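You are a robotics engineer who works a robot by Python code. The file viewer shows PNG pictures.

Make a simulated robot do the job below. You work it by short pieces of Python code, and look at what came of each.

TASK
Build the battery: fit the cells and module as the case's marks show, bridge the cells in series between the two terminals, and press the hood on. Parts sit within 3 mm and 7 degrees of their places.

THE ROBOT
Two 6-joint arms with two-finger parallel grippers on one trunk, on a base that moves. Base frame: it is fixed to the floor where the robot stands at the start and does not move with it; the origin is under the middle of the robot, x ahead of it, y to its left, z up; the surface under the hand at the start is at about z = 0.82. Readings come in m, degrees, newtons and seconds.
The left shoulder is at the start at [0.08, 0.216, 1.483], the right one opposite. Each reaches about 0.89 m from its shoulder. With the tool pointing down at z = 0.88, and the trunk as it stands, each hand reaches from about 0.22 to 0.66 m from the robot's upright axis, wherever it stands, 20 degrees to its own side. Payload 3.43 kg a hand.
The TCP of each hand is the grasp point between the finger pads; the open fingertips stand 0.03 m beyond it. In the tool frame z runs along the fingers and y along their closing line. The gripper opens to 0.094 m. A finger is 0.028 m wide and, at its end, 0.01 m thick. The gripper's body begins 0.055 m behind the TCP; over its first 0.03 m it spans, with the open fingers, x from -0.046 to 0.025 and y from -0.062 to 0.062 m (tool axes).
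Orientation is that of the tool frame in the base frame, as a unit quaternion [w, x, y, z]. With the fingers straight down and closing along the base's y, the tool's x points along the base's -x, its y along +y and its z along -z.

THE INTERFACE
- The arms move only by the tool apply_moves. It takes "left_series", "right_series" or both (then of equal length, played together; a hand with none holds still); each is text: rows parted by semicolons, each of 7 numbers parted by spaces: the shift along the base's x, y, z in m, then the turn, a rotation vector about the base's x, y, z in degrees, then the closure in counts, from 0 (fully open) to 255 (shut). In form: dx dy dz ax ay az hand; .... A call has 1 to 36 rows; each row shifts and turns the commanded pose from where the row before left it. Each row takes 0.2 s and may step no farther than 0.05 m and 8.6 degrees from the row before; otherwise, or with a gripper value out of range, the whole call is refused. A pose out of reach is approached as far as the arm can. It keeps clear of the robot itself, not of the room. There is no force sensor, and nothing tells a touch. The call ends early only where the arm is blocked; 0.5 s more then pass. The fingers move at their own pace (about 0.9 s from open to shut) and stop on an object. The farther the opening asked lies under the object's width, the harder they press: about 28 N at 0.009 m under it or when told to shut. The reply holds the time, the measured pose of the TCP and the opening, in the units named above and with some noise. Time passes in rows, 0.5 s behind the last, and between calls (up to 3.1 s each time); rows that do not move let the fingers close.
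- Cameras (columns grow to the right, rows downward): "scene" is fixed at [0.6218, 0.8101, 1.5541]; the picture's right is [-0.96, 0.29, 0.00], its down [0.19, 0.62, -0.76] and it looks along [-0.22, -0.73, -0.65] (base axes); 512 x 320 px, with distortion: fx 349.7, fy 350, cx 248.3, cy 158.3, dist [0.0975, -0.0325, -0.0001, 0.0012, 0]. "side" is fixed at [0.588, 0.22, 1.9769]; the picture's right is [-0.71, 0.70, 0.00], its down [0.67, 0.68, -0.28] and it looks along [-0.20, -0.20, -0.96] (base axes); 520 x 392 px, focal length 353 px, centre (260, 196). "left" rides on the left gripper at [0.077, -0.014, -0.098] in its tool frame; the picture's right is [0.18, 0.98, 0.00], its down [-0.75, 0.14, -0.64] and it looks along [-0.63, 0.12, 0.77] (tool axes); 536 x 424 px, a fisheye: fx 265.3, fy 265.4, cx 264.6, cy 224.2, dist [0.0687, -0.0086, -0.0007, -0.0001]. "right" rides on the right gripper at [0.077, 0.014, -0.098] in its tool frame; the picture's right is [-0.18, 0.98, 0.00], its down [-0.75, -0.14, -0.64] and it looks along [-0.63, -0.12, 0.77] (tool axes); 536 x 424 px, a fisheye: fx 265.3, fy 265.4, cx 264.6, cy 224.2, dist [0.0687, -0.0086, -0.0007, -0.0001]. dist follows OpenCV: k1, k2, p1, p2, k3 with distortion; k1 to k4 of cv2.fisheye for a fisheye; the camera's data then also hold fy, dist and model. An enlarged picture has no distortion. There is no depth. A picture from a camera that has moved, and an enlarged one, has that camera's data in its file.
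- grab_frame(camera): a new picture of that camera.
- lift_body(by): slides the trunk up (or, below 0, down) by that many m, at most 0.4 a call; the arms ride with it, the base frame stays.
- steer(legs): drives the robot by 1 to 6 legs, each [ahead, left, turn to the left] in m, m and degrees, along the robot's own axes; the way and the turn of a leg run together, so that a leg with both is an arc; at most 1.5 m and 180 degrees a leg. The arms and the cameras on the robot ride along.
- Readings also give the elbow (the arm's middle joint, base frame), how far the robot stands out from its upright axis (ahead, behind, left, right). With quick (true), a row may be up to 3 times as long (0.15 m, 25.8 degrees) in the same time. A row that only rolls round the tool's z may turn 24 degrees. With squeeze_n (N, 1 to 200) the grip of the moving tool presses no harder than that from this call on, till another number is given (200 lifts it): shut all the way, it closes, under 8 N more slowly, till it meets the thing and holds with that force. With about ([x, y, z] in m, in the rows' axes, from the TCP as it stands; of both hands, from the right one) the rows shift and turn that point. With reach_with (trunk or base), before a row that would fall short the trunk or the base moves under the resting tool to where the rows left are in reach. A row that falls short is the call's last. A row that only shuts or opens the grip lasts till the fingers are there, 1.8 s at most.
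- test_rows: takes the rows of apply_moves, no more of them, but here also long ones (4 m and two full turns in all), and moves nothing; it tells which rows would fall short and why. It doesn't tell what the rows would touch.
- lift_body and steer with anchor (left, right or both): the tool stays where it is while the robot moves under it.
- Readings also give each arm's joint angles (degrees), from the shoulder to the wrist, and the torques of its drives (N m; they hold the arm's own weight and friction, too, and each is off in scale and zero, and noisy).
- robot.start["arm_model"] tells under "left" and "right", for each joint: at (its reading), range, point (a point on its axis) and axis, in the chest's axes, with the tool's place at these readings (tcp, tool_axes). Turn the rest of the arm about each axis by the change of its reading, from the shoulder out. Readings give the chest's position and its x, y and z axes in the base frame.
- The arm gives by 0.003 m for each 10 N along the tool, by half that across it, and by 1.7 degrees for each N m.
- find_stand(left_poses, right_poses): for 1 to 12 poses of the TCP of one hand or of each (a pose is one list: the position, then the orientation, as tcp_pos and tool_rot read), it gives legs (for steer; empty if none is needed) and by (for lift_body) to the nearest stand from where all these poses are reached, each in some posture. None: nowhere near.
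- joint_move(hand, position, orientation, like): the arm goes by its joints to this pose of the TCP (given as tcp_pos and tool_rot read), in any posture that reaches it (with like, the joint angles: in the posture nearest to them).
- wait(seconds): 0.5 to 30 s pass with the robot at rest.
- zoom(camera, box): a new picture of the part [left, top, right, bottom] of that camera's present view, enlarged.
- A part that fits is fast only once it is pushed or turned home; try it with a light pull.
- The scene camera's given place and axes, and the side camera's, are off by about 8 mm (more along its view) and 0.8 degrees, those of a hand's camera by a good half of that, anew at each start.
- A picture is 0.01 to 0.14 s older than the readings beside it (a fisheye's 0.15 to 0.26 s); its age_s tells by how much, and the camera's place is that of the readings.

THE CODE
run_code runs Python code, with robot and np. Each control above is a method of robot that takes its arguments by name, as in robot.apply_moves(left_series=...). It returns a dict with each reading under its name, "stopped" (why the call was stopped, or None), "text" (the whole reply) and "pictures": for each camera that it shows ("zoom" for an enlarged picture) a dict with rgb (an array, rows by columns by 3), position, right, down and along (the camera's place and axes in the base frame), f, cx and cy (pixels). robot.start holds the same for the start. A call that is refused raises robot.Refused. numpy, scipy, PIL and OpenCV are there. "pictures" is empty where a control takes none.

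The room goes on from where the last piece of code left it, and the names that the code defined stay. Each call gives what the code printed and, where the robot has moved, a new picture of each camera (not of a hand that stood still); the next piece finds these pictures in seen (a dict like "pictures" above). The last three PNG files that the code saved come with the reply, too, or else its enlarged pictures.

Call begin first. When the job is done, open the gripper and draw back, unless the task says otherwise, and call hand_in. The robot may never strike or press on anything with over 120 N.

Request:
begin()

```text
The code runs in /workdir/runs/start0.
clock: 0.0
left_tcp_pos: [0.5016, 0.1806, 1.0002]
left_tool_rot: [0.0, 0.0, 1.0, 0.001]
left_opening: 0.0939
left_joint angles: [-4.9, 11.7, 0.0, 97.5, 0.0, -109.2, 4.9]
left_joint torques: [-0.35, 8.57, 0.27, 9.02, -0.06, 0.02, 0.08]
left_elbow: [0.1898, 0.209, 1.1373]
right_tcp_pos: [0.5472, -0.3511, 1.0546]
right_tool_rot: [0.0, 0.0, 1.0, 0.001]
right_opening: 0.0939
right_joint angles: [16.3, 23.8, 0.0, 90.0, 0.0, -113.9, -16.3]
right_joint torques: [-0.06, 15.69, -0.39, 6.98, -0.13, -0.14, 0.06]
right_elbow: [0.2534, -0.2653, 1.1639]
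trunk travel left (down, up): [-0.814, 0.026]
robot x, y, heading: [0.0014, 0.0025, 0.1]
stands out: [0.595, 0.332, 0.304, 0.414]
chest position: [0.0009, -0.0007, 1.4812]
chest axes: [[1.0, 0.0, -0.0002], [0.0, 1.0, 0.0], [0.0002, 0.0, 1.0]]
at 0 s; pictures: scene, right, left, side
```

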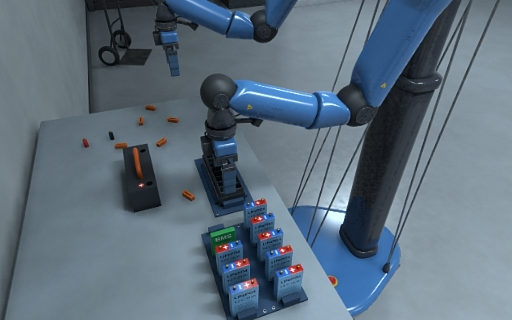

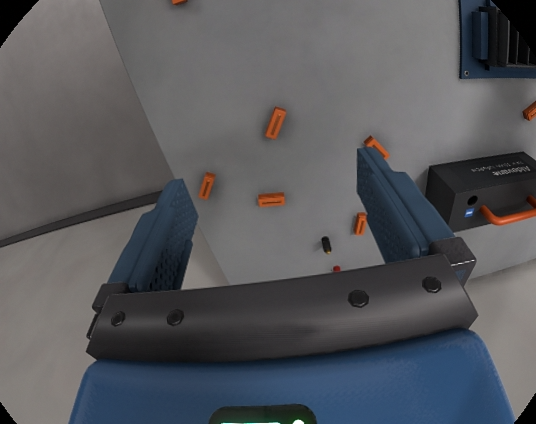

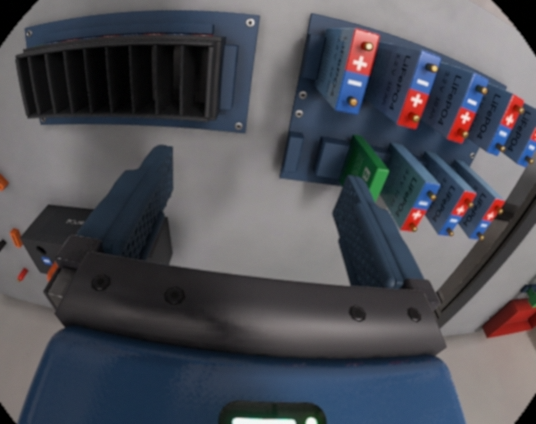

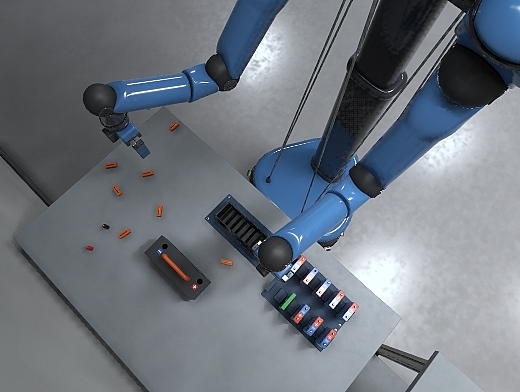

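```python
import json, time
print(robot.start.keys())
print(robot.start['arm_model'])
for k,v in robot.start['pictures'].items():
    print(k,{a:b for a,b in v.items() if a!='rgb'})
from PIL import Image
def save(p,name):
    Image.fromarray(p['rgb'] if isinstance(p,dict) else p).save(name)
r=robot.zoom(camera='side',box=[190,180,300,290]); save(r['pictures']['zoom'],'a.png'); print(r['text']); print({a:b for a,b in r['pictures']['zoom'].items() if a!='rgb'})
r=robot.zoom(camera='side',box=[255,245,370,360]); save(r['pictures']['zoom'],'b.png')
r=robot.zoom(camera='side',box=[70,110,240,310]); save(r['pictures']['zoom'],'c.png')
```

```text
dict_keys(['stopped', 'text', 'clock', 'left_tcp_pos', 'left_tool_rot', 'left_opening', 'left_joint angles', 'left_joint torques', 'left_elbow', 'right_tcp_pos', 'right_tool_rot', 'right_opening', 'right_joint angles', 'right_joint torques', 'right_elbow', 'trunk travel left (down, up)', 'robot x, y, heading', 'stands out', 'chest position', 'chest axes', 'pictures', 'arm_model'])
{'left': {'at': [-4.93, 11.74, 0.0, 97.5, 0.0, -109.24, 4.93], 'range': [[-107.0, 107.0], [-66.0, 124.0], [0.0, 0.0], [2.0, 147.0], [-164.0, 164.0], [-115.0, 115.0], [-172.0, 172.0]], 'point': [[0.0796, 0.2157, 0.1021], [0.0796, 0.2157, 0.0002], [0.1017, 0.2138, -0.1062], [0.1893, 0.2062, -0.3471], [0.297, 0.1969, -0.3485], [0.5002, 0.1794, -0.2773], [0.5002, 0.1794, -0.3473]], 'axis': [[-0.0002, 0.0, 1.0], [-0.086, -0.9963, 0.0], [0.0, 0.0, 0.0], [-0.086, -0.9963, 0.0], [-0.9406, 0.0812, -0.3297], [-0.086, -0.9963, 0.0], [-0.0002, 0.0, 1.0]], 'slides': [False, False, False, False, False, False, False], 'tcp': [0.5002, 0.1794, -0.4823], 'tool_axes': [[-1.0, 0.0, -0.0002], [0.0, 1.0, 0.0], [0.0002, 0.0, -1.0]]}, 'right': {'at': [16.26, 23.83, 0.0, 90.03, 0.0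, -113.87, -16.26], 'range': [[-107.0, 107.0], [-66.0, 124.0], [0.0, 0.0], [2.0, 147.0], [-164.0, 164.0], [-115.0, 115.0], [-172.0, 172.0]], 'point': [[0.0796, -0.2156, 0.1021], [0.0796, -0.2156, 0.0002], [0.1218, -0.2279, -0.0992], [0.2528, -0.2661, -0.3163], [0.3564, -0.2963, -0.309], [0.546, -0.3516, -0.2216], [0.546, -0.3516, -0.2916]], 'axis': [[0.0002, 0.0, -1.0], [-0.2801, -0.96, 0.0], [0.0, 0.0, 0.0], [-0.2801, -0.96, 0.0], [0.8778, -0.2561, 0.4048], [-0.2801, -0.96, 0.0], [0.0002, -0.0001, -1.0]], 'slides': [False, False, False, False, False, False, False], 'tcp': [0.546, -0.3516, -0.4266], 'tool_axes': [[-1.0, 0.0, -0.0002], [0.0, 1.0, -0.0001], [0.0002, -0.0001, -1.0]]}}
scene {'position': array([0.6218, 0.8101, 1.5541]), 'right': array([-0.9577,  0.2878,  0.    ]), 'down': array([ 0.186 ,  0.6189, -0.7631]), 'along': array([-0.2196, -0.7308, -0.6463]), 'f': 349.7, 'cx': 248.3, 'cy': 158.3, 'fy': 350.0, 'dist': array([ 0.0975, -0.0325, -0.0001,  0.0012,  0.    ]), 'model': 'radial', 'age_s': 0.026}
right {'position': array([ 0.4695, -0.3368,  1.1524]), 'right': array([1.853e-01, 9.827e-01, 7.000e-04]), 'down': array([ 0.7532, -0.1426,  0.6422]), 'along': array([ 0.6312, -0.1184, -0.7665]), 'f': 265.3, 'cx': 264.6, 'cy': 224.2, 'fy': 265.4, 'dist': array([ 0.0687, -0.0086, -0.0007, -0.0001]), 'model': 'fisheye', 'age_s': 0.192}
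left {'position': array([0.4248, 0.1656, 1.0972]), 'right': array([-1.833e-01,  9.831e-01,  4.000e-04]), 'down': array([0.7537, 0.1402, 0.6421]), 'along': array([ 0.6311,  0.118 , -0.7666]), 'f': 265.3, 'cx': 264.6, 'cy': 224.2, 'fy': 265.4, 'dist': array([ 0.0687, -0.0086, -0.0007, -0.0001]), 'model': 'fisheye', 'age_s': 0.191}
side {'position': array([0.588 , 0.22  , 1.9769]), 'right': array([-0.7138,  0.7003,  0.    ]), 'down': array([ 0.6714,  0.6844, -0.2842]), 'along': array([-0.199 , -0.2029, -0.9588]), 'f': 352.6, 'cx': 260.0, 'cy': 196.0, 'age_s': 0.026}
3.56 times; it has an f, cx and cy of its own
{'position': array([0.588 , 0.22  , 1.9769]), 'right': array([-0.7138,  0.7003,  0.    ]), 'down': array([ 0.6714,  0.6844, -0.2842]), 'along': array([-0.199 , -0.2029, -0.9588]), 'f': 1256.6, 'cx': 313.5, 'cy': 57.0, 'age_s': 0.026}
at 0 s; pictures: a.png, b.png, c.png
```

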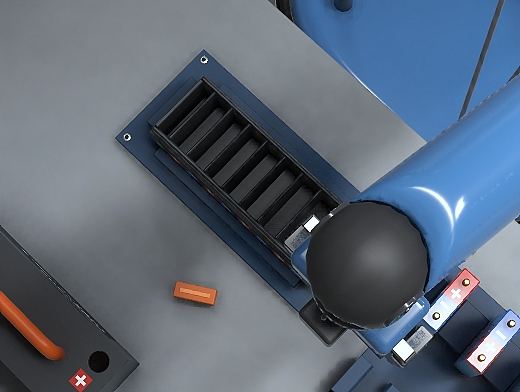

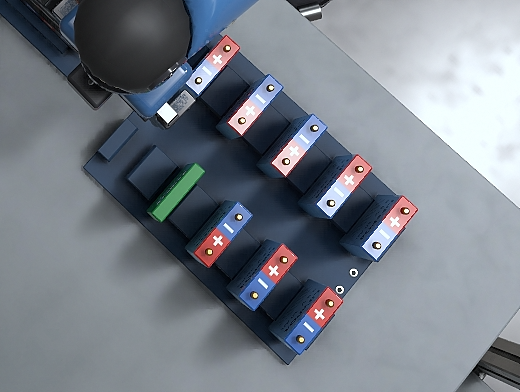

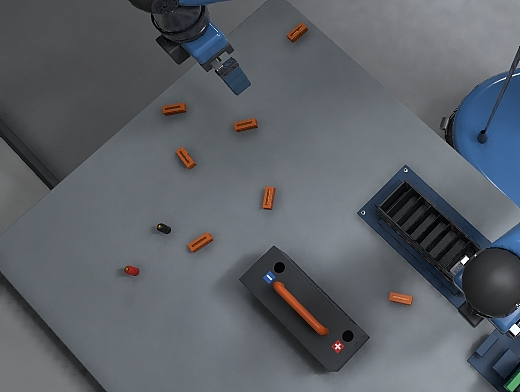

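```python
r=robot.zoom(camera='left',box=[10,0,270,160]); save(r['pictures']['zoom'],'a.png'); print(r['text']); print({a:b for a,b in r['pictures']['zoom'].items() if a!='rgb'})
r=robot.zoom(camera='scene',box=[170,140,290,230]); save(r['pictures']['zoom'],'b.png')
r=robot.zoom(camera='scene',box=[70,90,200,215]); save(r['pictures']['zoom'],'c.png')
```

```text
0.93 times; it has an f, cx and cy of its own
{'position': array([0.4248, 0.1656, 1.0972]), 'right': array([-1.833e-01,  9.831e-01,  4.000e-04]), 'down': array([0.7537, 0.1402, 0.6421]), 'along': array([ 0.6311,  0.118 , -0.7666]), 'f': 247.0, 'cx': 529.6, 'cy': 529.6, 'age_s': 0.191}
at 0 s; pictures: a.png, b.png, c.png
```

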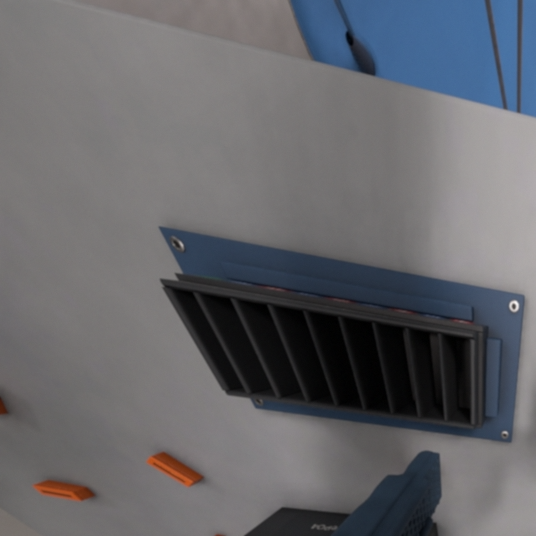

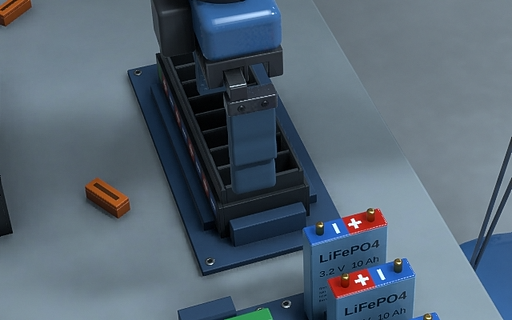

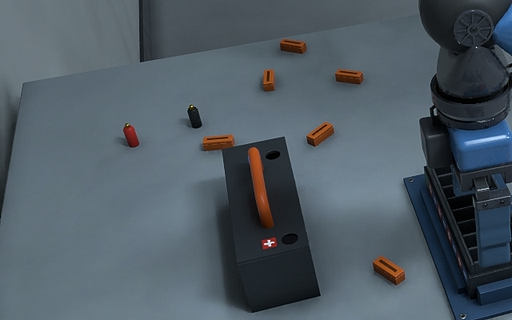

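```python
import cv2
from scipy.spatial.transform import Rotation as Rot
np.set_printoptions(precision=4,suppress=True,linewidth=150)
def ray(p,u,v):
    fy=p.get('fy',p['f'])
    x=(u-p['cx'])/p['f']; y=(v-p['cy'])/fy
    m=p.get('model')
    if m=='fisheye':
        td=np.hypot(x,y); k=p['dist']; th=td
        for i in range(20):
            f=th*(1+k[0]*th**2+k[1]*th**4+k[2]*th**6+k[3]*th**8)-td
            df=1+3*k[0]*th**2+5*k[1]*th**4+7*k[2]*th**6+9*k[3]*th**8
            th-=f/df
        s=np.sin(th)/td if td>1e-9 else 1
        d=np.array([x*s,y*s,np.cos(th)])
    elif m=='radial':
        q=cv2.undistortPoints(np.array([[[x,y]]],float),np.eye(3),np.array(p['dist'],float))[0,0]
        d=np.array([q[0],q[1],1.])
    else: d=np.array([x,y,1.])
    w=d[0]*np.array(p['right'])+d[1]*np.array(p['down'])+d[2]*np.array(p['along'])
    return w/np.linalg.norm(w)
def onz(p,u,v,z):
    d=ray(p,u,v); o=np.array(p['position']); return o+d*(z-o[2])/d[2]
def proj(p,X):
    X=np.atleast_2d(np.array(X,float))-np.array(p['position'])
    x=X@np.array(p['right']); y=X@np.array(p['down']); z=X@np.array(p['along'])
    m=p.get('model'); fy=p.get('fy',p['f'])
    if m=='fisheye':
        r=np.hypot(x,y); th=np.arctan2(r,z); k=p['dist']
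        td=th*(1+k[0]*th**2+k[1]*th**4+k[2]*th**6+k[3]*th**8)
        a=x/np.maximum(r,1e-12)*td; b=y/np.maximum(r,1e-12)*td
    elif m=='radial':
        a=x/z;b=y/z;k=p['dist'];r2=a*a+b*b
        s=1+k[0]*r2+k[1]*r2**2+k[4]*r2**3
        a,b=a*s+2*k[2]*a*b+k[3]*(r2+2*a*a), b*s+k[2]*(r2+2*b*b)+2*k[3]*a*b
    else: a=x/z;b=y/z
    return np.stack([p['cx']+p['f']*a,p['cy']+fy*b],-1)
def tri(obs):
    A=np.zeros((3,3));b=np.zeros(3)
    for p,u,v in obs:
        d=ray(p,u,v);M=np.eye(3)-np.outer(d,d);A+=M;b+=M@np.array(p['position'])
    X=np.linalg.solve(A,b)
    return X,[np.round(proj(p,X)[0]-[u,v],1) for p,u,v in obs]
S0=robot.start['pictures']
sd=S0['side'];sc=S0['scene']
for n,(u,v) in dict(b1=(175,127),b2=(111,166),b3=(149,174),b4=(117,190),b5=(160,211),b6=(125,234),b7=(227,262),tb=(106,226),tr=(90,248)).items():
    print(n,onz(sd,u,v,0.83))
print('case',onz(sd,226,202,0.87),onz(sd,215,216,0.87))
print('hood',onz(sd,175,267,0.92))
print('cells',[onz(sd,u,v,0.91) for u,v in [(299,265),(311,276),(323,287),(337,299),(350,311),(302,313),(315,326),(328,339),(289,302)]])
print(tri([(sd,299,265),(sc,255,205)]))
print(tri([(sd,350,311),(sc,288,272)]))
print(tri([(sd,227,262),(sc,188,195)]))
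print(tri([(sd,194,287),(sc,141,185)]))
```

```text
b1 [ 0.387  -0.4221  0.83  ]
b2 [ 0.6438 -0.4636  0.83  ]
b3 [ 0.5683 -0.348   0.83  ]
b4 [ 0.6831 -0.3794  0.83  ]
b5 [ 0.6258 -0.2199  0.83  ]
b6 [ 0.758  -0.2405  0.83  ]
b7 [0.5806 0.061  0.83  ]
tb [ 0.7862 -0.3057  0.83  ]
tr [ 0.8678 -0.2838  0.83  ]
case [ 0.4516 -0.0773  0.87  ] [ 0.5087 -0.0678  0.87  ]
hood [ 0.7006 -0.0233  0.92  ]
cells [array([0.4339, 0.2289, 0.91  ]), array([0.4317, 0.276 , 0.91  ]), array([0.4296, 0.3222, 0.91  ]), array([0.4254, 0.3736, 0.91  ]), array([0.4234, 0.422 , 0.91  ]), array([0.526, 0.329, 0.91 ]), array([0.525 , 0.3792, 0.91  ]), array([0.5241, 0.4283, 0.91  ]), array([0.5309, 0.2818, 0.91  ])]
(array([0.4292, 0.2292, 0.8783]), [array([-0., -0.]), array([-0.,  0.])])
(array([0.4179, 0.4288, 0.8738]), [array([-0.,  0.]), array([0., 0.])])
(array([0.5823, 0.055 , 0.7879]), [array([-0.5,  0.4]), array([ 0.7, -0.1])])
(array([0.7056, 0.0498, 0.8603]), [array([-0.2,  0.2]), array([ 0.3, -0. ])])
at 0 s; pictures: none, as the robot has not moved
```

```python
ST={'r':robot.start}
def upd(r):
    if 'left_tcp_pos' in r: ST['r']=r
    return r
def q2R(q): return Rot.from_quat([q[1],q[2],q[3],q[0]])
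def R2q(R):
    q=R.as_quat(); return [float(q[3]),float(q[0]),float(q[1]),float(q[2])]
def pos(h): return np.array(ST['r'][h+'_tcp_pos'],float)
def rot(h): return q2R(ST['r'][h+'_tool_rot'])
def opening(h): return ST['r'][h+'_opening']
R0=q2R([0,0,1,0])
def RD(yaw=0,pitch=0,roll=0):
    # yaw about base z; pitch about (yawed) y; roll about (yawed) x
    return Rot.from_euler('z',yaw,degrees=True)*Rot.from_euler('y',pitch,degrees=True)*Rot.from_euler('x',roll,degrees=True)*R0
def ypr(R): return (R*R0.inv()).as_euler('ZYX',degrees=True)
GR={'left':0,'right':0}
CMD={h:[pos(h),rot(h)] for h in ('left','right')}
def mkrows(p0,Ra,p1,Rb,g,step=0.04,astep=8.0,n=None):
    d=np.array(p1)-np.array(p0); rv=(Rb*Ra.inv()).as_rotvec(degrees=True)
    if n is None: n=max(1,int(np.ceil(np.linalg.norm(d)/step-1e-9)),int(np.ceil(np.linalg.norm(rv)/astep-1e-9)))
    return [list(d/n)+list(rv/n)+[g] for i in range(n)]
def fmt(rows): return '; '.join(' '.join('%.5f'%x for x in r[:6])+' %d'%round(r[6]) for r in rows)
def status(h):
    r=ST['r']; print(h,'t=%.1f'%r['clock'],'pos',pos(h),'ypr',np.round(ypr(rot(h)),1),'open',r[h+'_opening'],'err(mm)',np.round((pos(h)-CMD[h][0])*1000,1),'J',r[h+'_joint angles'],'T',r[h+'_joint torques'], ('STOPPED: '+str(r['stopped'])) if r['stopped'] else '')
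def play(h,rows,**kw):
    for i in range(0,len(rows),36):
        r=upd(robot.apply_moves(**{h+'_series':fmt(rows[i:i+36])},**kw))
        if r['stopped']: 
            print(r['text']); break
    return r
def go(h,p=None,R=None,g=None,step=0.04,astep=8.0,quiet=False,hold=0,**kw):
    p0,Ra=CMD[h]
    p=p0 if p is None else np.array(p,float); R=Ra if R is None else R
    if g is not None: GR[h]=g
    rows=mkrows(p0,Ra,p,R,GR[h],step,astep)+[[0]*6+[GR[h]]]*hold
    r=play(h,rows,**kw)
    CMD[h]=[p,R]
    if not quiet or r['stopped']: status(h)
    if r['stopped']: CMD[h]=[pos(h),rot(h)]
    return r
def rel(h,d,**kw): return go(h,CMD[h][0]+np.array(d,float),**kw)
def test(h,p,R):
    rows=mkrows(CMD[h][0],CMD[h][1],p,R,GR[h],n=8)
    print(robot.test_rows(**{h+'_series':fmt(rows)})['text'])
def grab(c): return robot.grab_frame(camera=c)['pictures'][c]
def zm(c,box,name=None):
    p=robot.zoom(camera=c,box=[int(round(b)) for b in box])['pictures']['zoom']
    if name: save(p,name)
    return p
test('left',[0.33,0.05,1.0],RD(0))
r=go('left',[0.36,0.05,1.0],RD(0))
print(r['text'])
L1=grab('left'); save(L1,'a.png')
```

```text
every row is in reach
left t=1.6 pos [0.3538 0.0483 1.0014] ypr [0.  0.  0.2] open 0.0939 err(mm) [-6.2 -1.7  1.4] J [-31.4, -3.6, 0.0, 116.2, -0.1, -112.6, 31.4] T [-0.5, 5.57, 0.19, 8.82, 0.12, -0.05, 0.03] 
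clock: 1.6
left_tcp_pos: [0.3538, 0.0483, 1.0014]
left_tool_rot: [0.0, 0.0, 1.0, 0.002]
left_opening: 0.0939
left_joint angles: [-31.4, -3.6, 0.0, 116.2, -0.1, -112.6, 31.4]
left_joint torques: [-0.5, 5.57, 0.19, 8.82, 0.12, -0.05, 0.03]
left_elbow: [0.0926, 0.2068, 1.1199]
right_tcp_pos: [0.5476, -0.351, 1.0543]
right_tool_rot: [0.0, 0.0, 1.0, 0.001]
right_opening: 0.0939
right_joint angles: [16.3, 23.9, 0.0, 89.9, 0.0, -113.8, -16.3]
right_joint torques: [0.01, 14.91, -0.05, 6.93, -0.1, -0.13, 0.04]
right_elbow: [0.2534, -0.2653, 1.1639]
left joints allow a turn about the tool's z of: [200.0, -140.0]
trunk travel left (down, up): [-0.814, 0.026]
robot x, y, heading: [0.0014, 0.0025, 0.1]
stands out: [0.596, 0.332, 0.312, 0.414]
chest position: [0.0011, -0.0004, 1.4812]
chest axes: [[1.0, 0.0, -0.0004], [0.0, 1.0, -0.0002], [0.0004, 0.0002, 1.0]]
at 2 s; pictures: scene, left, side, a.png
```

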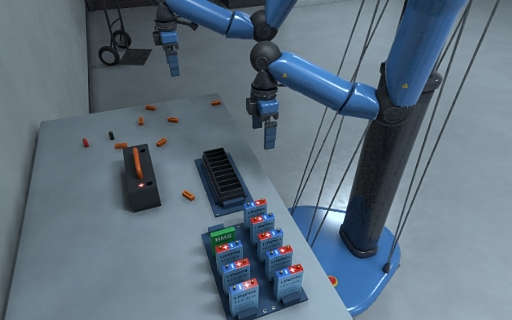

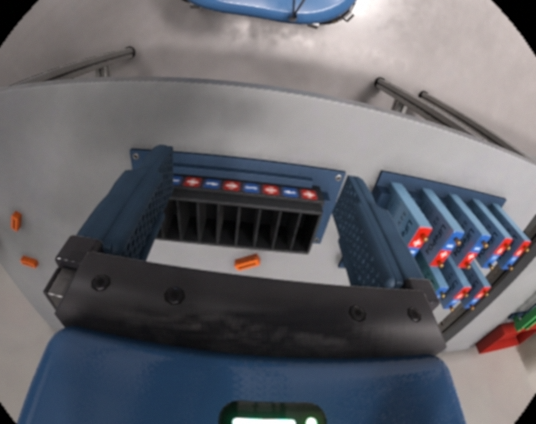

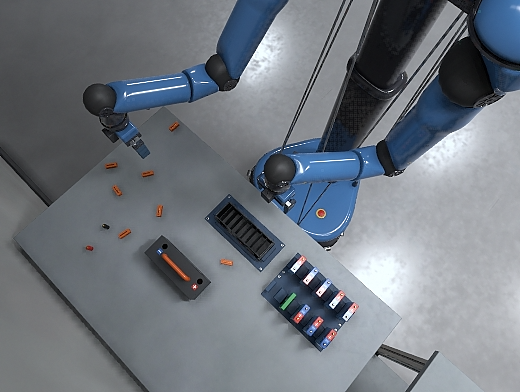

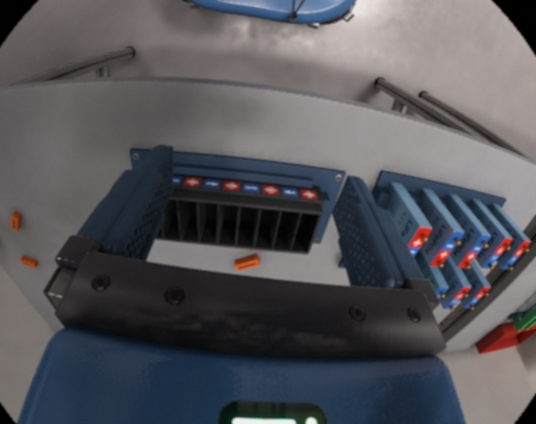

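```python
r=upd(robot.wait(seconds=0.5)); status('left')
Z1=zm('left',[150,130,360,280],'a.png')
Z2=zm('side',[195,185,295,280],'b.png')
Z3=zm('scene',[180,135,270,225],'c.png')
```

```text
left t=2.2 pos [0.3536 0.048  1.0015] ypr [0.  0.  0.1] open 0.0939 err(mm) [-6.4 -2.   1.5] J [-31.3, -3.5, 0.0, 116.1, 0.0, -112.6, 31.3] T [-0.58, 5.78, -0.1, 8.7, -0.04, -0.02, 0.04]
at 2 s; pictures: scene, side, a.png, b.png, c.png
```

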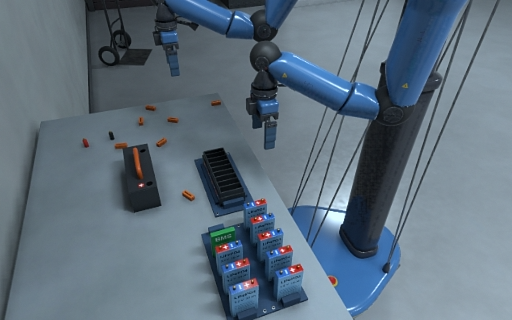

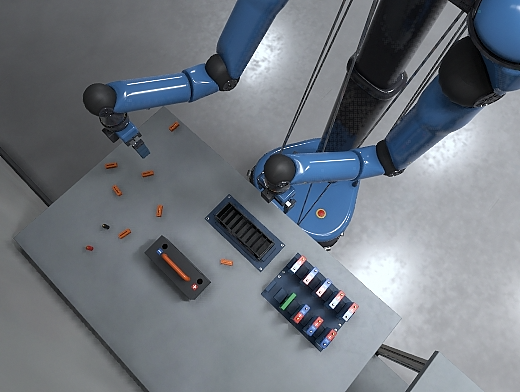

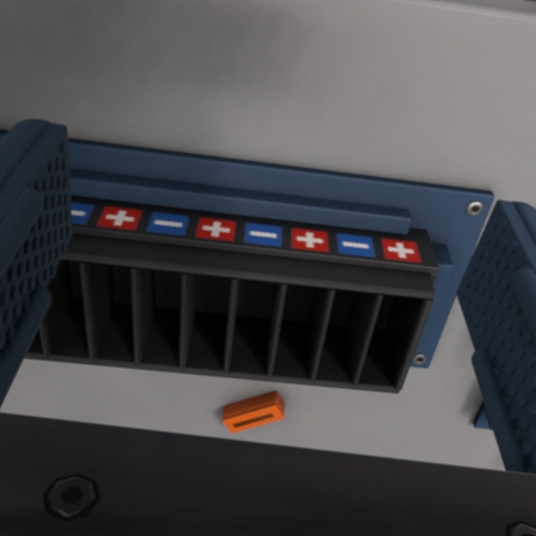

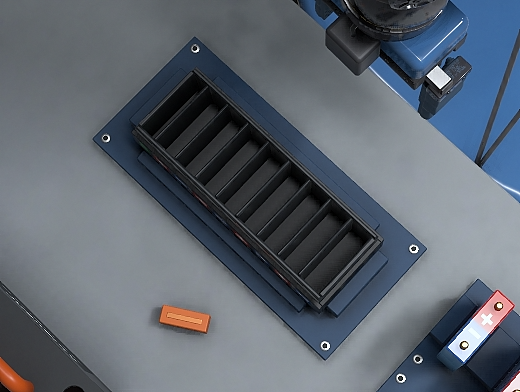

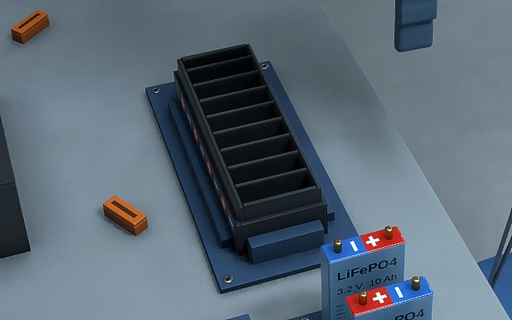

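```python
L1=grab('left')
r=go('left',[0.36,-0.02,1.0])
L2=grab('left')
Z4=zm('left',[160,130,370,280],'a.png')
r=go('left',[0.42,0.0,1.0])
L3=grab('left')
Z5=zm('left',[150,60,390,240],'b.png')
r=go('left',[0.50,0.10,1.0])
L4=grab('left')
```

```text
left t=3.1 pos [ 0.3571 -0.0222  0.9996] ypr [0.  0.  0.2] open 0.0939 err(mm) [-2.9 -2.2 -0.4] J [-40.7, 3.1, 0.0, 108.5, -0.1, -111.7, 40.7] T [-0.32, 6.5, 0.41, 9.25, 0.07, 0.11, 0.02] 
left t=4.1 pos [ 0.4195 -0.0013  1.0017] ypr [0.  0.1 0.1] open 0.0939 err(mm) [-0.5 -1.3  1.7] J [-32.6, 8.9, 0.0, 101.7, 0.1, -110.6, 32.6] T [-1.03, 7.87, 0.48, 9.23, -0.09, 0.14, 0.12] 
left t=5.3 pos [0.5    0.0987 1.0015] ypr [0.  0.1 0. ] open 0.0939 err(mm) [ 0.  -1.3  1.5] J [-15.6, 14.0, 0.0, 94.7, 0.1, -108.8, 15.6] T [-1.0, 9.55, 0.34, 8.3, -0.09, 0.04, 0.04]
at 5 s; pictures: scene, left, side, a.png, b.png
```

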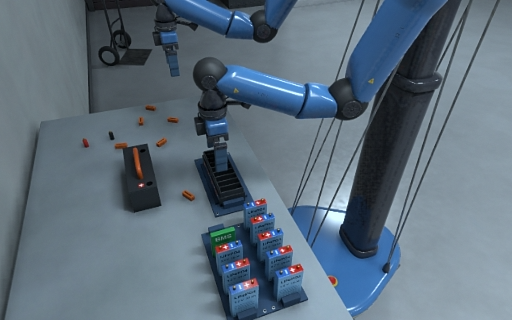

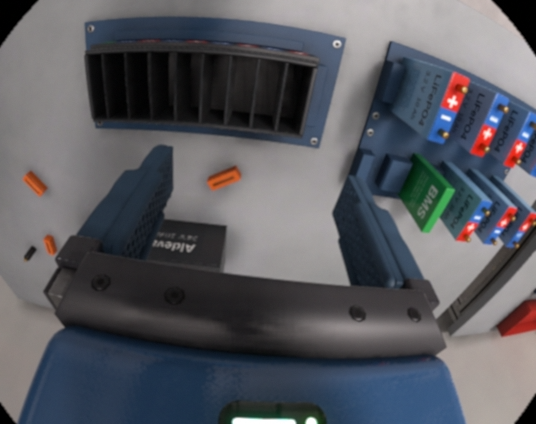

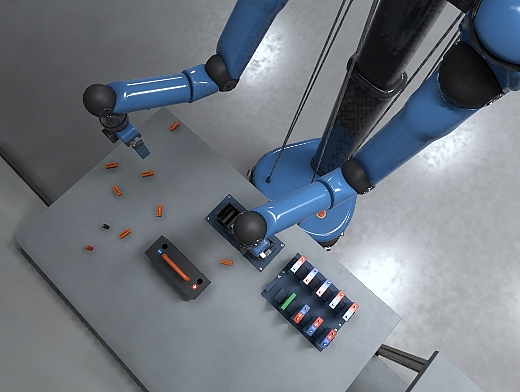

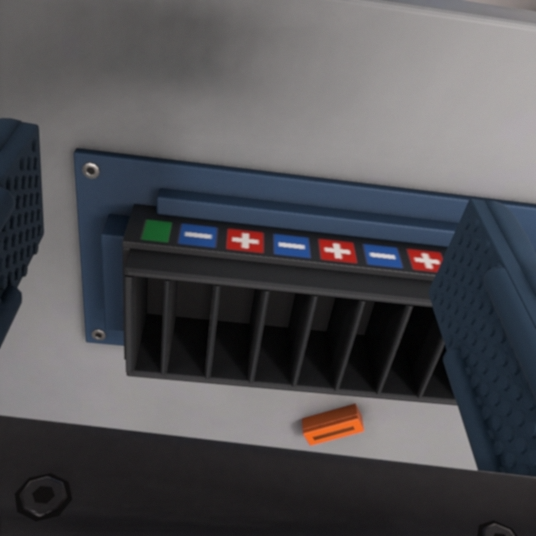

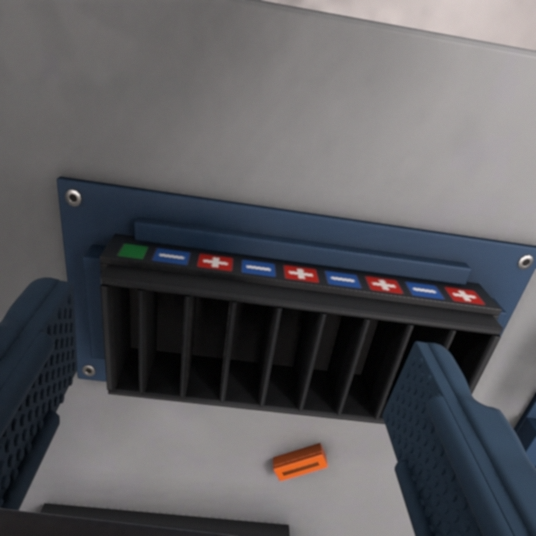

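```python
scr0={'c1':tri([(L4,90,28),(L2,None,None)][:1]+[(Z5,73,197)])[0],
      'c2':tri([(L4,338,44),(Z5,525,261),(Z1,474,208)])[0],
      'c3':tri([(L4,314,141),(Z1,420,359)])[0],
      'c4':tri([(L4,99,124),(Z5,89,370),(Z4,98,335)])[0]}
print(scr0)
print(tri([(L4,90,28),(Z5,73,197),(Z4,91,170)]))
a=zm('left',[298,125,330,157],'a.png'); print(a['f'])
b=zm('left',[390,50,500,160],'b.png'); print(b['f'])
c=zm('left',[190,150,260,210],'c.png'); print(c['f'])
```

```text
{'c1': array([ 0.4289, -0.095 ,  0.8204]), 'c2': array([0.417 , 0.1535, 0.823 ]), 'c3': array([0.5224, 0.158 , 0.8238]), 'c4': array([ 0.5361, -0.0886,  0.8226])}
(array([ 0.4286, -0.0926,  0.8253]), [array([-0.3, -0.5]), array([1.6, 3.4]), array([-1. , -2.4])])
1999.5
628.6
1938.8
at 5 s; pictures: a.png, b.png, c.png
```

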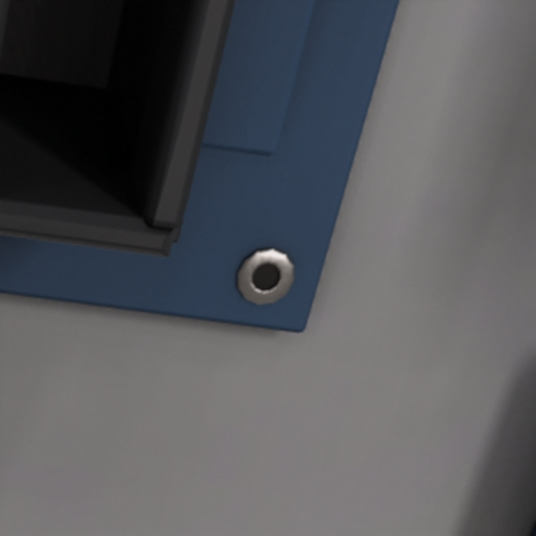

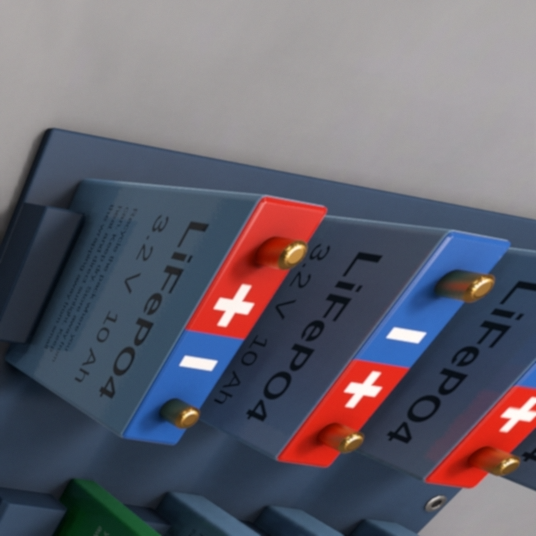

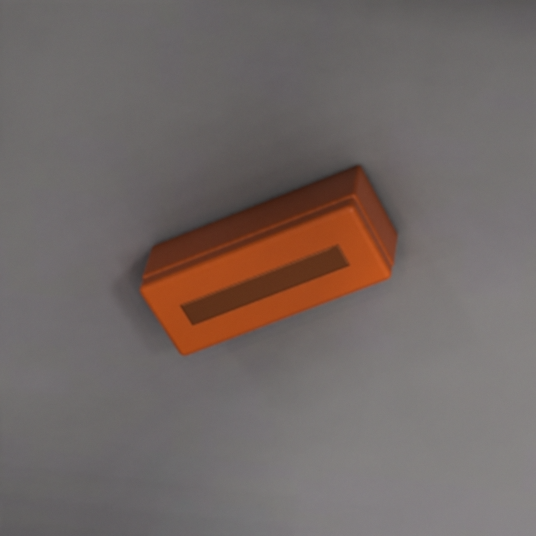

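```python
from scipy import ndimage as ndi
from scipy.optimize import least_squares
def find_screw(p):
    im=cv2.GaussianBlur(p['rgb'],(0,0),1.5).astype(float)
    R,G,B=im[...,0],im[...,1],im[...,2]
    br=(R>0.85*B)&(R>70)
    lab,n=ndi.label(br)
    best=None
    for i,sl in enumerate(ndi.find_objects(lab)):
        m=lab[sl]==i+1
        if m.sum()<150 or m.sum()>30000: continue
        if sl[0].start==0 or sl[1].start==0 or sl[0].stop==im.shape[0] or sl[1].stop==im.shape[1]: continue
        f=ndi.binary_fill_holes(m); hole=f&~m
        l2,n2=ndi.label(hole)
        if n2==0: continue
        sz=ndi.sum(hole,l2,range(1,n2+1)); k=np.argmax(sz)+1
        if not(0.1<sz[k-1]/f.sum()<0.5): continue
        cy,cx=ndi.center_of_mass(l2==k); c=np.array([cx+sl[1].start,cy+sl[0].start])
        d=np.linalg.norm(c-np.array(im.shape[1::-1])/2)
        if best is None or d<best[0]: best=(d,c)
    return None if best is None else best[1]
CAL={'left':np.zeros(6),'right':np.zeros(6),'side':np.zeros(6),'scene':np.zeros(6)}
def corr(p,c):
    if isinstance(c,str): c=CAL[c]
    M=np.stack([p['right'],p['down'],p['along']],1)
    U,s,Vt=np.linalg.svd(M); M=U@Vt
    q=dict(p); q['position']=np.array(p['position'])+M@c[:3]
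    M2=M@Rot.from_rotvec(c[3:]).as_matrix()
    q['right'],q['down'],q['along']=M2[:,0],M2[:,1],M2[:,2]
    return q
OBS={'left':[],'right':[]}
def visible(u,v): return 15<u<520 and 12<v<245 and np.hypot(u-265,v-224)<290
def log_screws(h,pts,tag):
    P=corr(grab(h),h); got=[]
    for n,X in pts.items():
        u,v=proj(P,X)[0]
        if not visible(u,v): continue
        z=zm(h,[u-14,v-14,u+14,v+14] if u>14 and v>14 else [max(0,u-14),max(0,v-14),u+14,v+14])
        c=find_screw(z)
        if c is not None:
            zz={a:b for a,b in z.items() if a!='rgb'}
            OBS[h].append((tag,n,zz,c)); got.append(n)
    print(tag,got)
pts=dict(scr0)
log_screws('left',pts,0)
poses=[([0.50,0.03,1.0],RD(0)),([0.46,0.09,1.0],RD(45)),([0.48,0.16,1.0],RD(90)),([0.48,0.05,1.03],RD(90)),([0.50,0.03,1.08],RD(30)),([0.50,0.0,1.0],RD(-45)),([0.48,-0.08,1.0],RD(-90)),([0.48,0.03,1.03],RD(-90))]
for i,(p,R) in enumerate(poses):
    r=go('left',p,R,hold=2)
    if r['stopped']: break
    log_screws('left',pts,i+1)
```

```text
0 ['c1', 'c2', 'c3']
left t=6.6 pos [0.4963 0.0306 0.9996] ypr [0.  0.  0.1] open 0.0939 err(mm) [-3.7  0.6 -0.4] J [-24.1, 17.0, 0.0, 90.1, 0.0, -107.1, 24.1] T [-1.23, 9.78, 0.41, 8.52, 0.03, 0.14, 0.13] 
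1 ['c1', 'c2', 'c4']
left t=8.3 pos [0.4573 0.0888 1.0014] ypr [45.4  0.1 -0.3] open 0.0939 err(mm) [-2.7 -1.2  1.4] J [-18.5, 7.9, 0.0, 102.7, 0.2, -110.3, 63.8] T [-0.92, 8.13, 0.27, 8.75, -0.07, -0.11, 0.02] 
2 ['c2', 'c4']
left t=10.0 pos [0.4793 0.1596 0.9988] ypr [90.2  0.2 -0.2] open 0.0939 err(mm) [-0.7 -0.4 -1.2] J [-7.9, 8.6, 0.0, 101.6, 0.1, -110.1, 98.2] T [-0.84, 8.57, 0.09, 8.99, -0.09, 0.0, 0.01] 
3 ['c3']
left t=11.3 pos [0.4751 0.0523 1.0311] ypr [90.1  0.1 -0.1] open 0.0939 err(mm) [-4.9  2.3  1.1] J [-22.7, 13.8, 0.0, 100.1, 0.0, -113.9, 112.8] T [-0.25, 8.97, 0.17, 9.12, 0.1, 0.11, -0.01] 
4 ['c3']
left t=12.1 pos [0.4839 0.043  1.0415] ypr [73.9 -0.  -0.2] open 0.0939 err(mm) [-16.1  13.  -38.5] J [-23.1, 15.9, 0.0, 99.5, 0.0, -115.4, 97.0] T [-0.56, 9.51, 0.29, 9.34, 0.01, 0.04, 0.06] 
5 ['c2', 'c3']
left t=14.5 pos [0.4848 0.0119 0.9625] ypr [-1.  -0.  -0.1] open 0.0939 err(mm) [-15.2  11.9 -37.5] J [-26.6, 15.8, 0.0, 85.1, 0.1, -100.8, 25.5] T [-1.15, 9.65, 0.5, 9.59, -0.1, 0.12, 0.11] 
6 ['c1', 'c2']
left t=16.2 pos [ 0.4648 -0.0685  0.961 ] ypr [-46.2   0.1  -0.3] open 0.0939 err(mm) [-15.2  11.5 -39. ] J [-36.3, 19.9, 0.0, 78.9, 0.2, -98.9, -9.9] T [-0.41, 10.26, 0.41, 9.26, 0.1, 0.04, 0.12] 
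7 ['c1']
left t=17.5 pos [0.4631 0.0429 0.9897] ypr [-46.    0.1  -0.3] open 0.0939 err(mm) [-16.9  12.9 -40.3] J [-24.1, 11.3, 0.0, 96.4, 0.3, -107.8, -21.9] T [-0.84, 8.98, 0.43, 8.92, -0.14, -0.11, 0.06] 
8 ['c3']
at 17 s; pictures: scene, left, side, 071_zoom.png, 072_zoom.png, 073_zoom.png
```

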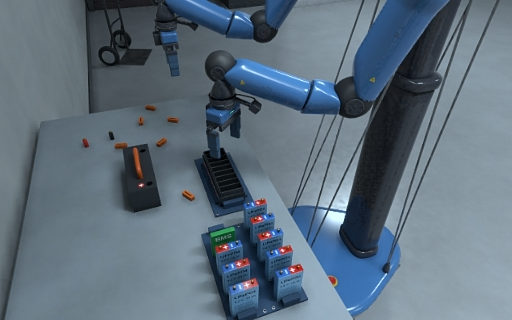

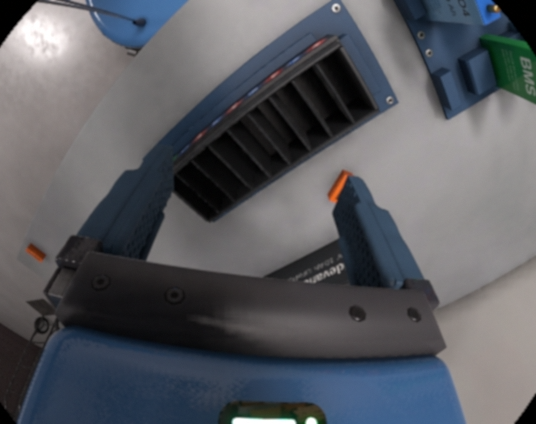

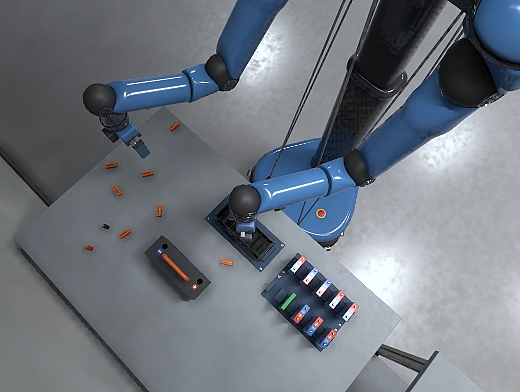

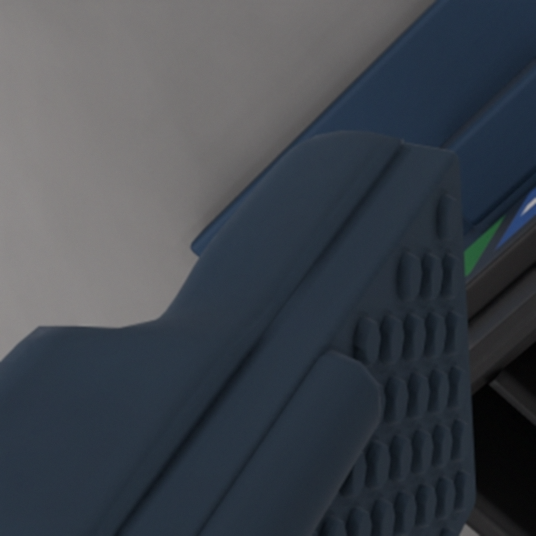

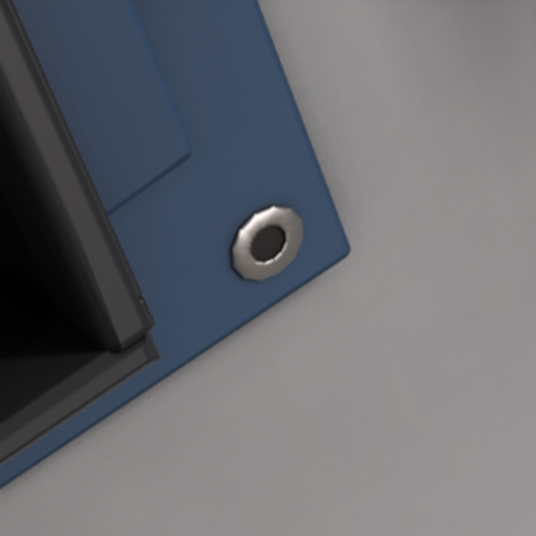

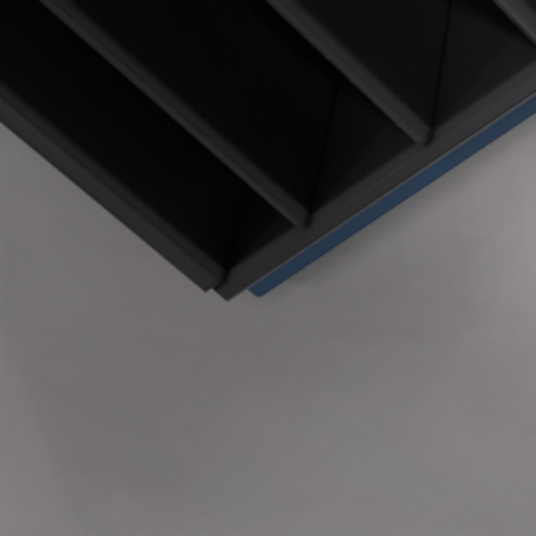

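```python
def extra_text(r):
    keys=('clock','left','right','trunk travel','robot x','stands out','chest')
    return [l for l in r['text'].split('\n') if not l.startswith(keys)]
def play(h,rows,**kw):
    for i in range(0,len(rows),36):
        r=upd(robot.apply_moves(**{h+'_series':fmt(rows[i:i+36])},**kw))
        e=extra_text(r)
        if r['stopped'] or e:
            print('!!',r['stopped'],e); r['bad']=True; break
    return r
def reach_ok(h,p,R,p0=None,Ra=None):
    rows=mkrows(pos(h),rot(h),p,R,GR[h],n=12)
    t=robot.test_rows(**{h+'_series':fmt(rows)})['text']
    return ('every row is in reach' in t),t
def status(h):
    r=ST['r']; print(h,'t=%.1f'%r['clock'],'pos',pos(h),'ypr',np.round(ypr(rot(h)),1),'open',r[h+'_opening'],'err',np.round((pos(h)-CMD[h][0])*1000,1),'J',r[h+'_joint angles'],'T',r[h+'_joint torques'])
def go(h,p=None,R=None,g=None,step=0.04,astep=8.0,quiet=False,hold=0,fine=0,tol=0.0005,**kw):
    p=CMD[h][0] if p is None else np.array(p,float); R=CMD[h][1] if R is None else R
    ok,t=reach_ok(h,p,R)
    if not ok: raise RuntimeError('not in reach: '+t)
    if g is not None: GR[h]=g
    rows=mkrows(pos(h),rot(h),p,R,GR[h],step,astep)+[[0]*6+[GR[h]]]*hold
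    r=play(h,rows,**kw); CMD[h]=[p,R]
    if r.get('bad'): status(h); raise RuntimeError('move cut short')
    for i in range(fine):
        e=p-pos(h); ea=(R*rot(h).inv()).as_rotvec(degrees=True)
        if np.abs(e).max()<tol and np.abs(ea).max()<0.25: break
        r=play(h,[list(e)+list(ea)+[GR[h]]]+[[0]*6+[GR[h]]])
        if not quiet: print('   fine',np.round((pos(h)-p)*1000,1))
    if not quiet: status(h)
    return r
def nudge(h,d,rv=(0,0,0),n=1,hold=0,quiet=False,**kw):
    d=np.array(d,float); rv=np.array(rv,float)
    r=play(h,[list(d/n)+list(rv/n)+[GR[h]]]*n+[[0]*6+[GR[h]]]*hold,**kw)
    CMD[h]=[CMD[h][0]+d,Rot.from_rotvec(rv,degrees=True)*CMD[h][1]]
    if not quiet: status(h)
    return r
print(extra_text(ST['r']))
CMD['left']=[pos('left'),rot('left')]
r=go('left',[0.48,0.03,1.0],RD(0),fine=4)
for d in [(0.001,0,0)]*4+[(-0.001,0,0)]*4+[(0,0.001,0)]*3+[(0,-0.001,0)]*3+[(0,0,-0.001)]*3+[(0,0,0.001)]*3:
    nudge('left',d,quiet=True); print(d,np.round((pos('left')-[0.48,0.03,1.0])*1000,1),np.round(ypr(rot('left')),2), ST['r']['chest position'])
```

```text
[]
   fine [-0.2 -1.1  0.4]
   fine [-0.3  0.4 -0.6]
   fine [ 1.2 -0.4  1. ]
   fine [-1.8  1.  -0.5]
left t=21.5 pos [0.4782 0.031  0.9995] ypr [-0.2 -0.2  0.3] open 0.0939 err [-1.8  1.  -0.5] J [-25.0, 14.4, 0.0, 93.8, -0.4, -108.2, 24.7] T [-0.8, 9.15, -0.05, 9.37, -0.04, 0.13, 0.08]
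(0.001, 0, 0) [ 1.   0.9 -0.1] [-0.12 -0.23  0.34] [-0.0006, 0.0009, 1.483]
(0.001, 0, 0) [ 2.4  2.3 -1.4] [-0.12 -0.23  0.34] [-0.0007, 0.0009, 1.483]
(0.001, 0, 0) [ 3.  -0.1 -0.5] [-0.23 -0.23  0.34] [-0.0007, 0.0009, 1.483]
(0.001, 0, 0) [ 4.8  0.1 -2.2] [-0.23 -0.23  0.34] [-0.0007, 0.001, 1.483]
(-0.001, 0, 0) [ 3.3  0.5 -0.4] [-0.12 -0.23  0.34] [-0.0007, 0.0009, 1.483]
(-0.001, 0, 0) [ 0.8  1.3 -1.4] [-0.23 -0.23  0.34] [-0.0005, 0.0008, 1.483]
(-0.001, 0, 0) [ 1.9  2.2 -3.1] [-0.23 -0.23  0.34] [-0.0006, 0.0009, 1.483]
(-0.001, 0, 0) [ 0.2  1.9 -1. ] [-0.23 -0.23  0.34] [-0.0006, 0.0009, 1.483]
(0, 0.001, 0) [-0.5  2.1 -2.3] [-0.12 -0.23  0.34] [-0.0006, 0.0009, 1.483]
(0, 0.001, 0) [-0.8  3.3 -2.7] [-0.12 -0.23  0.34] [-0.0006, 0.0009, 1.483]
(0, 0.001, 0) [ 0.8  3.3 -0.4] [-0.12 -0.23  0.34] [-0.0006, 0.0009, 1.483]
(0, -0.001, 0) [ 0.7  2.5 -1.1] [-0.23 -0.23  0.34] [-0.0007, 0.0009, 1.483]
(0, -0.001, 0) [ 0.3  2.8 -1.9] [-0.23 -0.23  0.34] [-0.0006, 0.0009, 1.483]
(0, -0.001, 0) [-2.2  0.7 -1.5] [-0.23 -0.23  0.34] [-0.0006, 0.0009, 1.483]
(0, 0, -0.001) [ 0.   2.1 -3.3] [-0.23 -0.23  0.34] [-0.0006, 0.0009, 1.483]
(0, 0, -0.001) [-0.2  2.1 -3.4] [-0.23 -0.23  0.34] [-0.0006, 0.0009, 1.483]
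(0, 0, -0.001) [-2.1 -0.4 -4.9] [-0.23 -0.23  0.34] [-0.0007, 0.0008, 1.483]
(0, 0, 0.001) [-2.2  0.2 -3.3] [-0.12 -0.23  0.34] [-0.0006, 0.0008, 1.483]
(0, 0, 0.001) [-1.3  1.3 -2.2] [-0.12 -0.23  0.34] [-0.0006, 0.0009, 1.483]
(0, 0, 0.001) [ 0.6  1.  -1.4] [-0.12 -0.23  0.34] [-0.0006, 0.0008, 1.483]
at 31 s; pictures: scene, left, side
```

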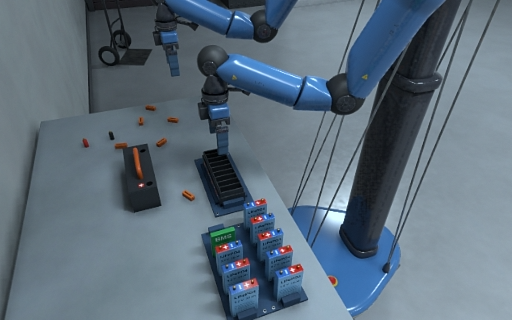

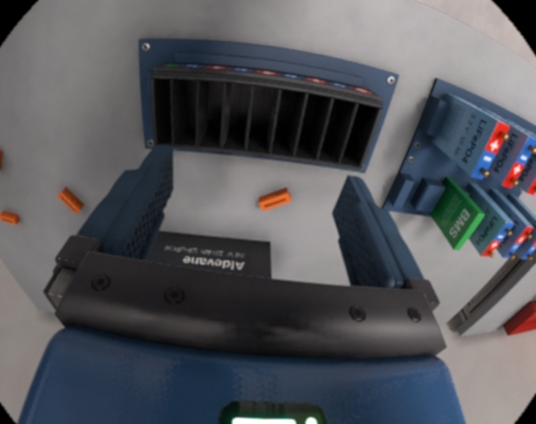

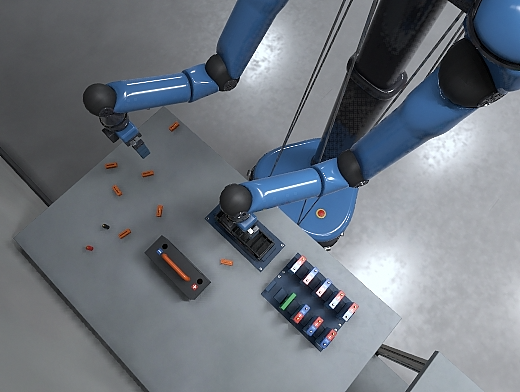

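```python
P=grab('left'); u,v=proj(P,scr0['c2'])[0]
box=[u-14,v-14,u+14,v+14]
def rep(tag):
    z=zm('left',box); c=find_screw(z)
    print(tag,np.round((pos('left')-[0.48,0.03,1.0])*1000,1),'cam',np.round((z['position']-[0.403,0.016,1.098])*1000,1),'px',np.round(c,1),'screw',np.round(onz(z,*c,0.824)*1000,1),ST['r']['left_joint angles'])
for i in range(4):
    upd(robot.wait(seconds=0.5)); rep('wait')
for i in range(5):
    nudge('left',[0,0,0],quiet=True); rep('zero')
for i in range(4):
    nudge('left',[0,0.0005,0],quiet=True); rep('y+.5')
for i in range(4):
    nudge('left',[0,0.0005,0],quiet=True,hold=4); rep('y+.5 hold')
```

```text
wait [ 0.3  1.  -1.5] cam [-0.2  0.8 -1.4] px [260.6 274.3] screw [417.  153.1 824. ] [-24.9, 14.5, 0.0, 93.6, -0.4, -108.1, 24.7]
wait [ 0.3  1.  -1.6] cam [-0.3  0.8 -1.4] px [261.3 275.6] screw [417.  153.2 824. ] [-24.9, 14.5, 0.0, 93.6, -0.4, -108.0, 24.7]
wait [ 0.3  1.  -1.6] cam [-0.2  0.8 -1.4] px [261.5 275.4] screw [417.  153.2 824. ] [-24.9, 14.5, 0.0, 93.6, -0.4, -108.0, 24.7]
wait [ 0.3  1.  -1.6] cam [-0.2  0.8 -1.4] px [260.6 274.1] screw [416.9 153.1 824. ] [-24.9, 14.5, 0.0, 93.6, -0.4, -108.1, 24.7]
zero [ 0.3  1.  -1.6] cam [-0.2  0.8 -1.4] px [264.2 276.8] screw [417.1 153.6 824. ] [-24.9, 14.5, 0.0, 93.6, -0.4, -108.0, 24.7]
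zero [ 0.3  1.  -1.6] cam [-0.2  0.7 -1.4] px [261.2 274.8] screw [417.  153.1 824. ] [-24.9, 14.5, 0.0, 93.6, -0.4, -108.0, 24.7]
zero [ 0.3  1.  -1.6] cam [-0.2  0.8 -1.4] px [260.9 274.3] screw [416.9 153.1 824. ] [-24.9, 14.5, 0.0, 93.6, -0.4, -108.0, 24.7]
zero [ 0.3  1.  -1.6] cam [-0.2  0.8 -1.4] px [261.5 275.1] screw [417.  153.2 824. ] [-24.9, 14.5, 0.0, 93.6, -0.4, -108.0, 24.7]
zero [ 0.3  1.  -1.6] cam [-0.2  0.8 -1.4] px [260.5 274. ] screw [416.9 153.  824. ] [-24.9, 14.5, 0.0, 93.6, -0.4, -108.0, 24.7]
y+.5 [-1.3  1.6 -0.2] cam [-1.4  1.3 -0.9] px [261.  274.7] screw [415.7 153.4 824. ] [-25.0, 14.4, 0.0, 93.9, -0.4, -108.2, 24.7]
y+.5 [-0.7  1.8 -1.6] cam [-0.8  2.3 -2.2] px [252.8 281.2] screw [416.4 152.7 824. ] [-24.8, 14.4, 0.0, 93.8, -0.4, -108.2, 24.6]
y+.5 [-0.8  1.9 -1.6] cam [-0.8  2.4 -2.3] px [249.  274.6] screw [415.9 152.  824. ] [-24.8, 14.4, 0.0, 93.8, -0.4, -108.2, 24.6]
y+.5 [-0.9  3.  -1.5] cam [ 0.2  2.  -1.5] px [249.  275.4] screw [417.3 152.4 824. ] [-24.7, 14.4, 0.0, 93.8, -0.4, -108.1, 24.4]
y+.5 hold [-0.9  3.  -1.6] cam [ 0.2  2.  -1.5] px [245.1 268.8] screw [416.9 151.6 824. ] [-24.7, 14.4, 0.0, 93.8, -0.4, -108.1, 24.4]
y+.5 hold [-1.3  4.8 -1.2] cam [-0.9  3.6 -2.8] px [234.8 271.7] screw [415.9 151.5 824. ] [-24.6, 14.2, 0.0, 93.9, -0.4, -108.1, 24.3]
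y+.5 hold [-1.1  4.8 -1.5] cam [-0.6  3.5 -3.1] px [237.5 269.3] screw [416.  151.4 824. ] [-24.6, 14.2, 0.0, 93.8, -0.4, -108.0, 24.3]
y+.5 hold [-1.1  4.8 -1.5] cam [-0.7  3.6 -3.1] px [237.1 269.7] screw [415.9 151.5 824. ] [-24.6, 14.2, 0.0, 93.8, -0.4, -108.0, 24.3]
at 41 s; pictures: scene, left, side, 132_zoom.png, 134_zoom.png, 136_zoom.png
```

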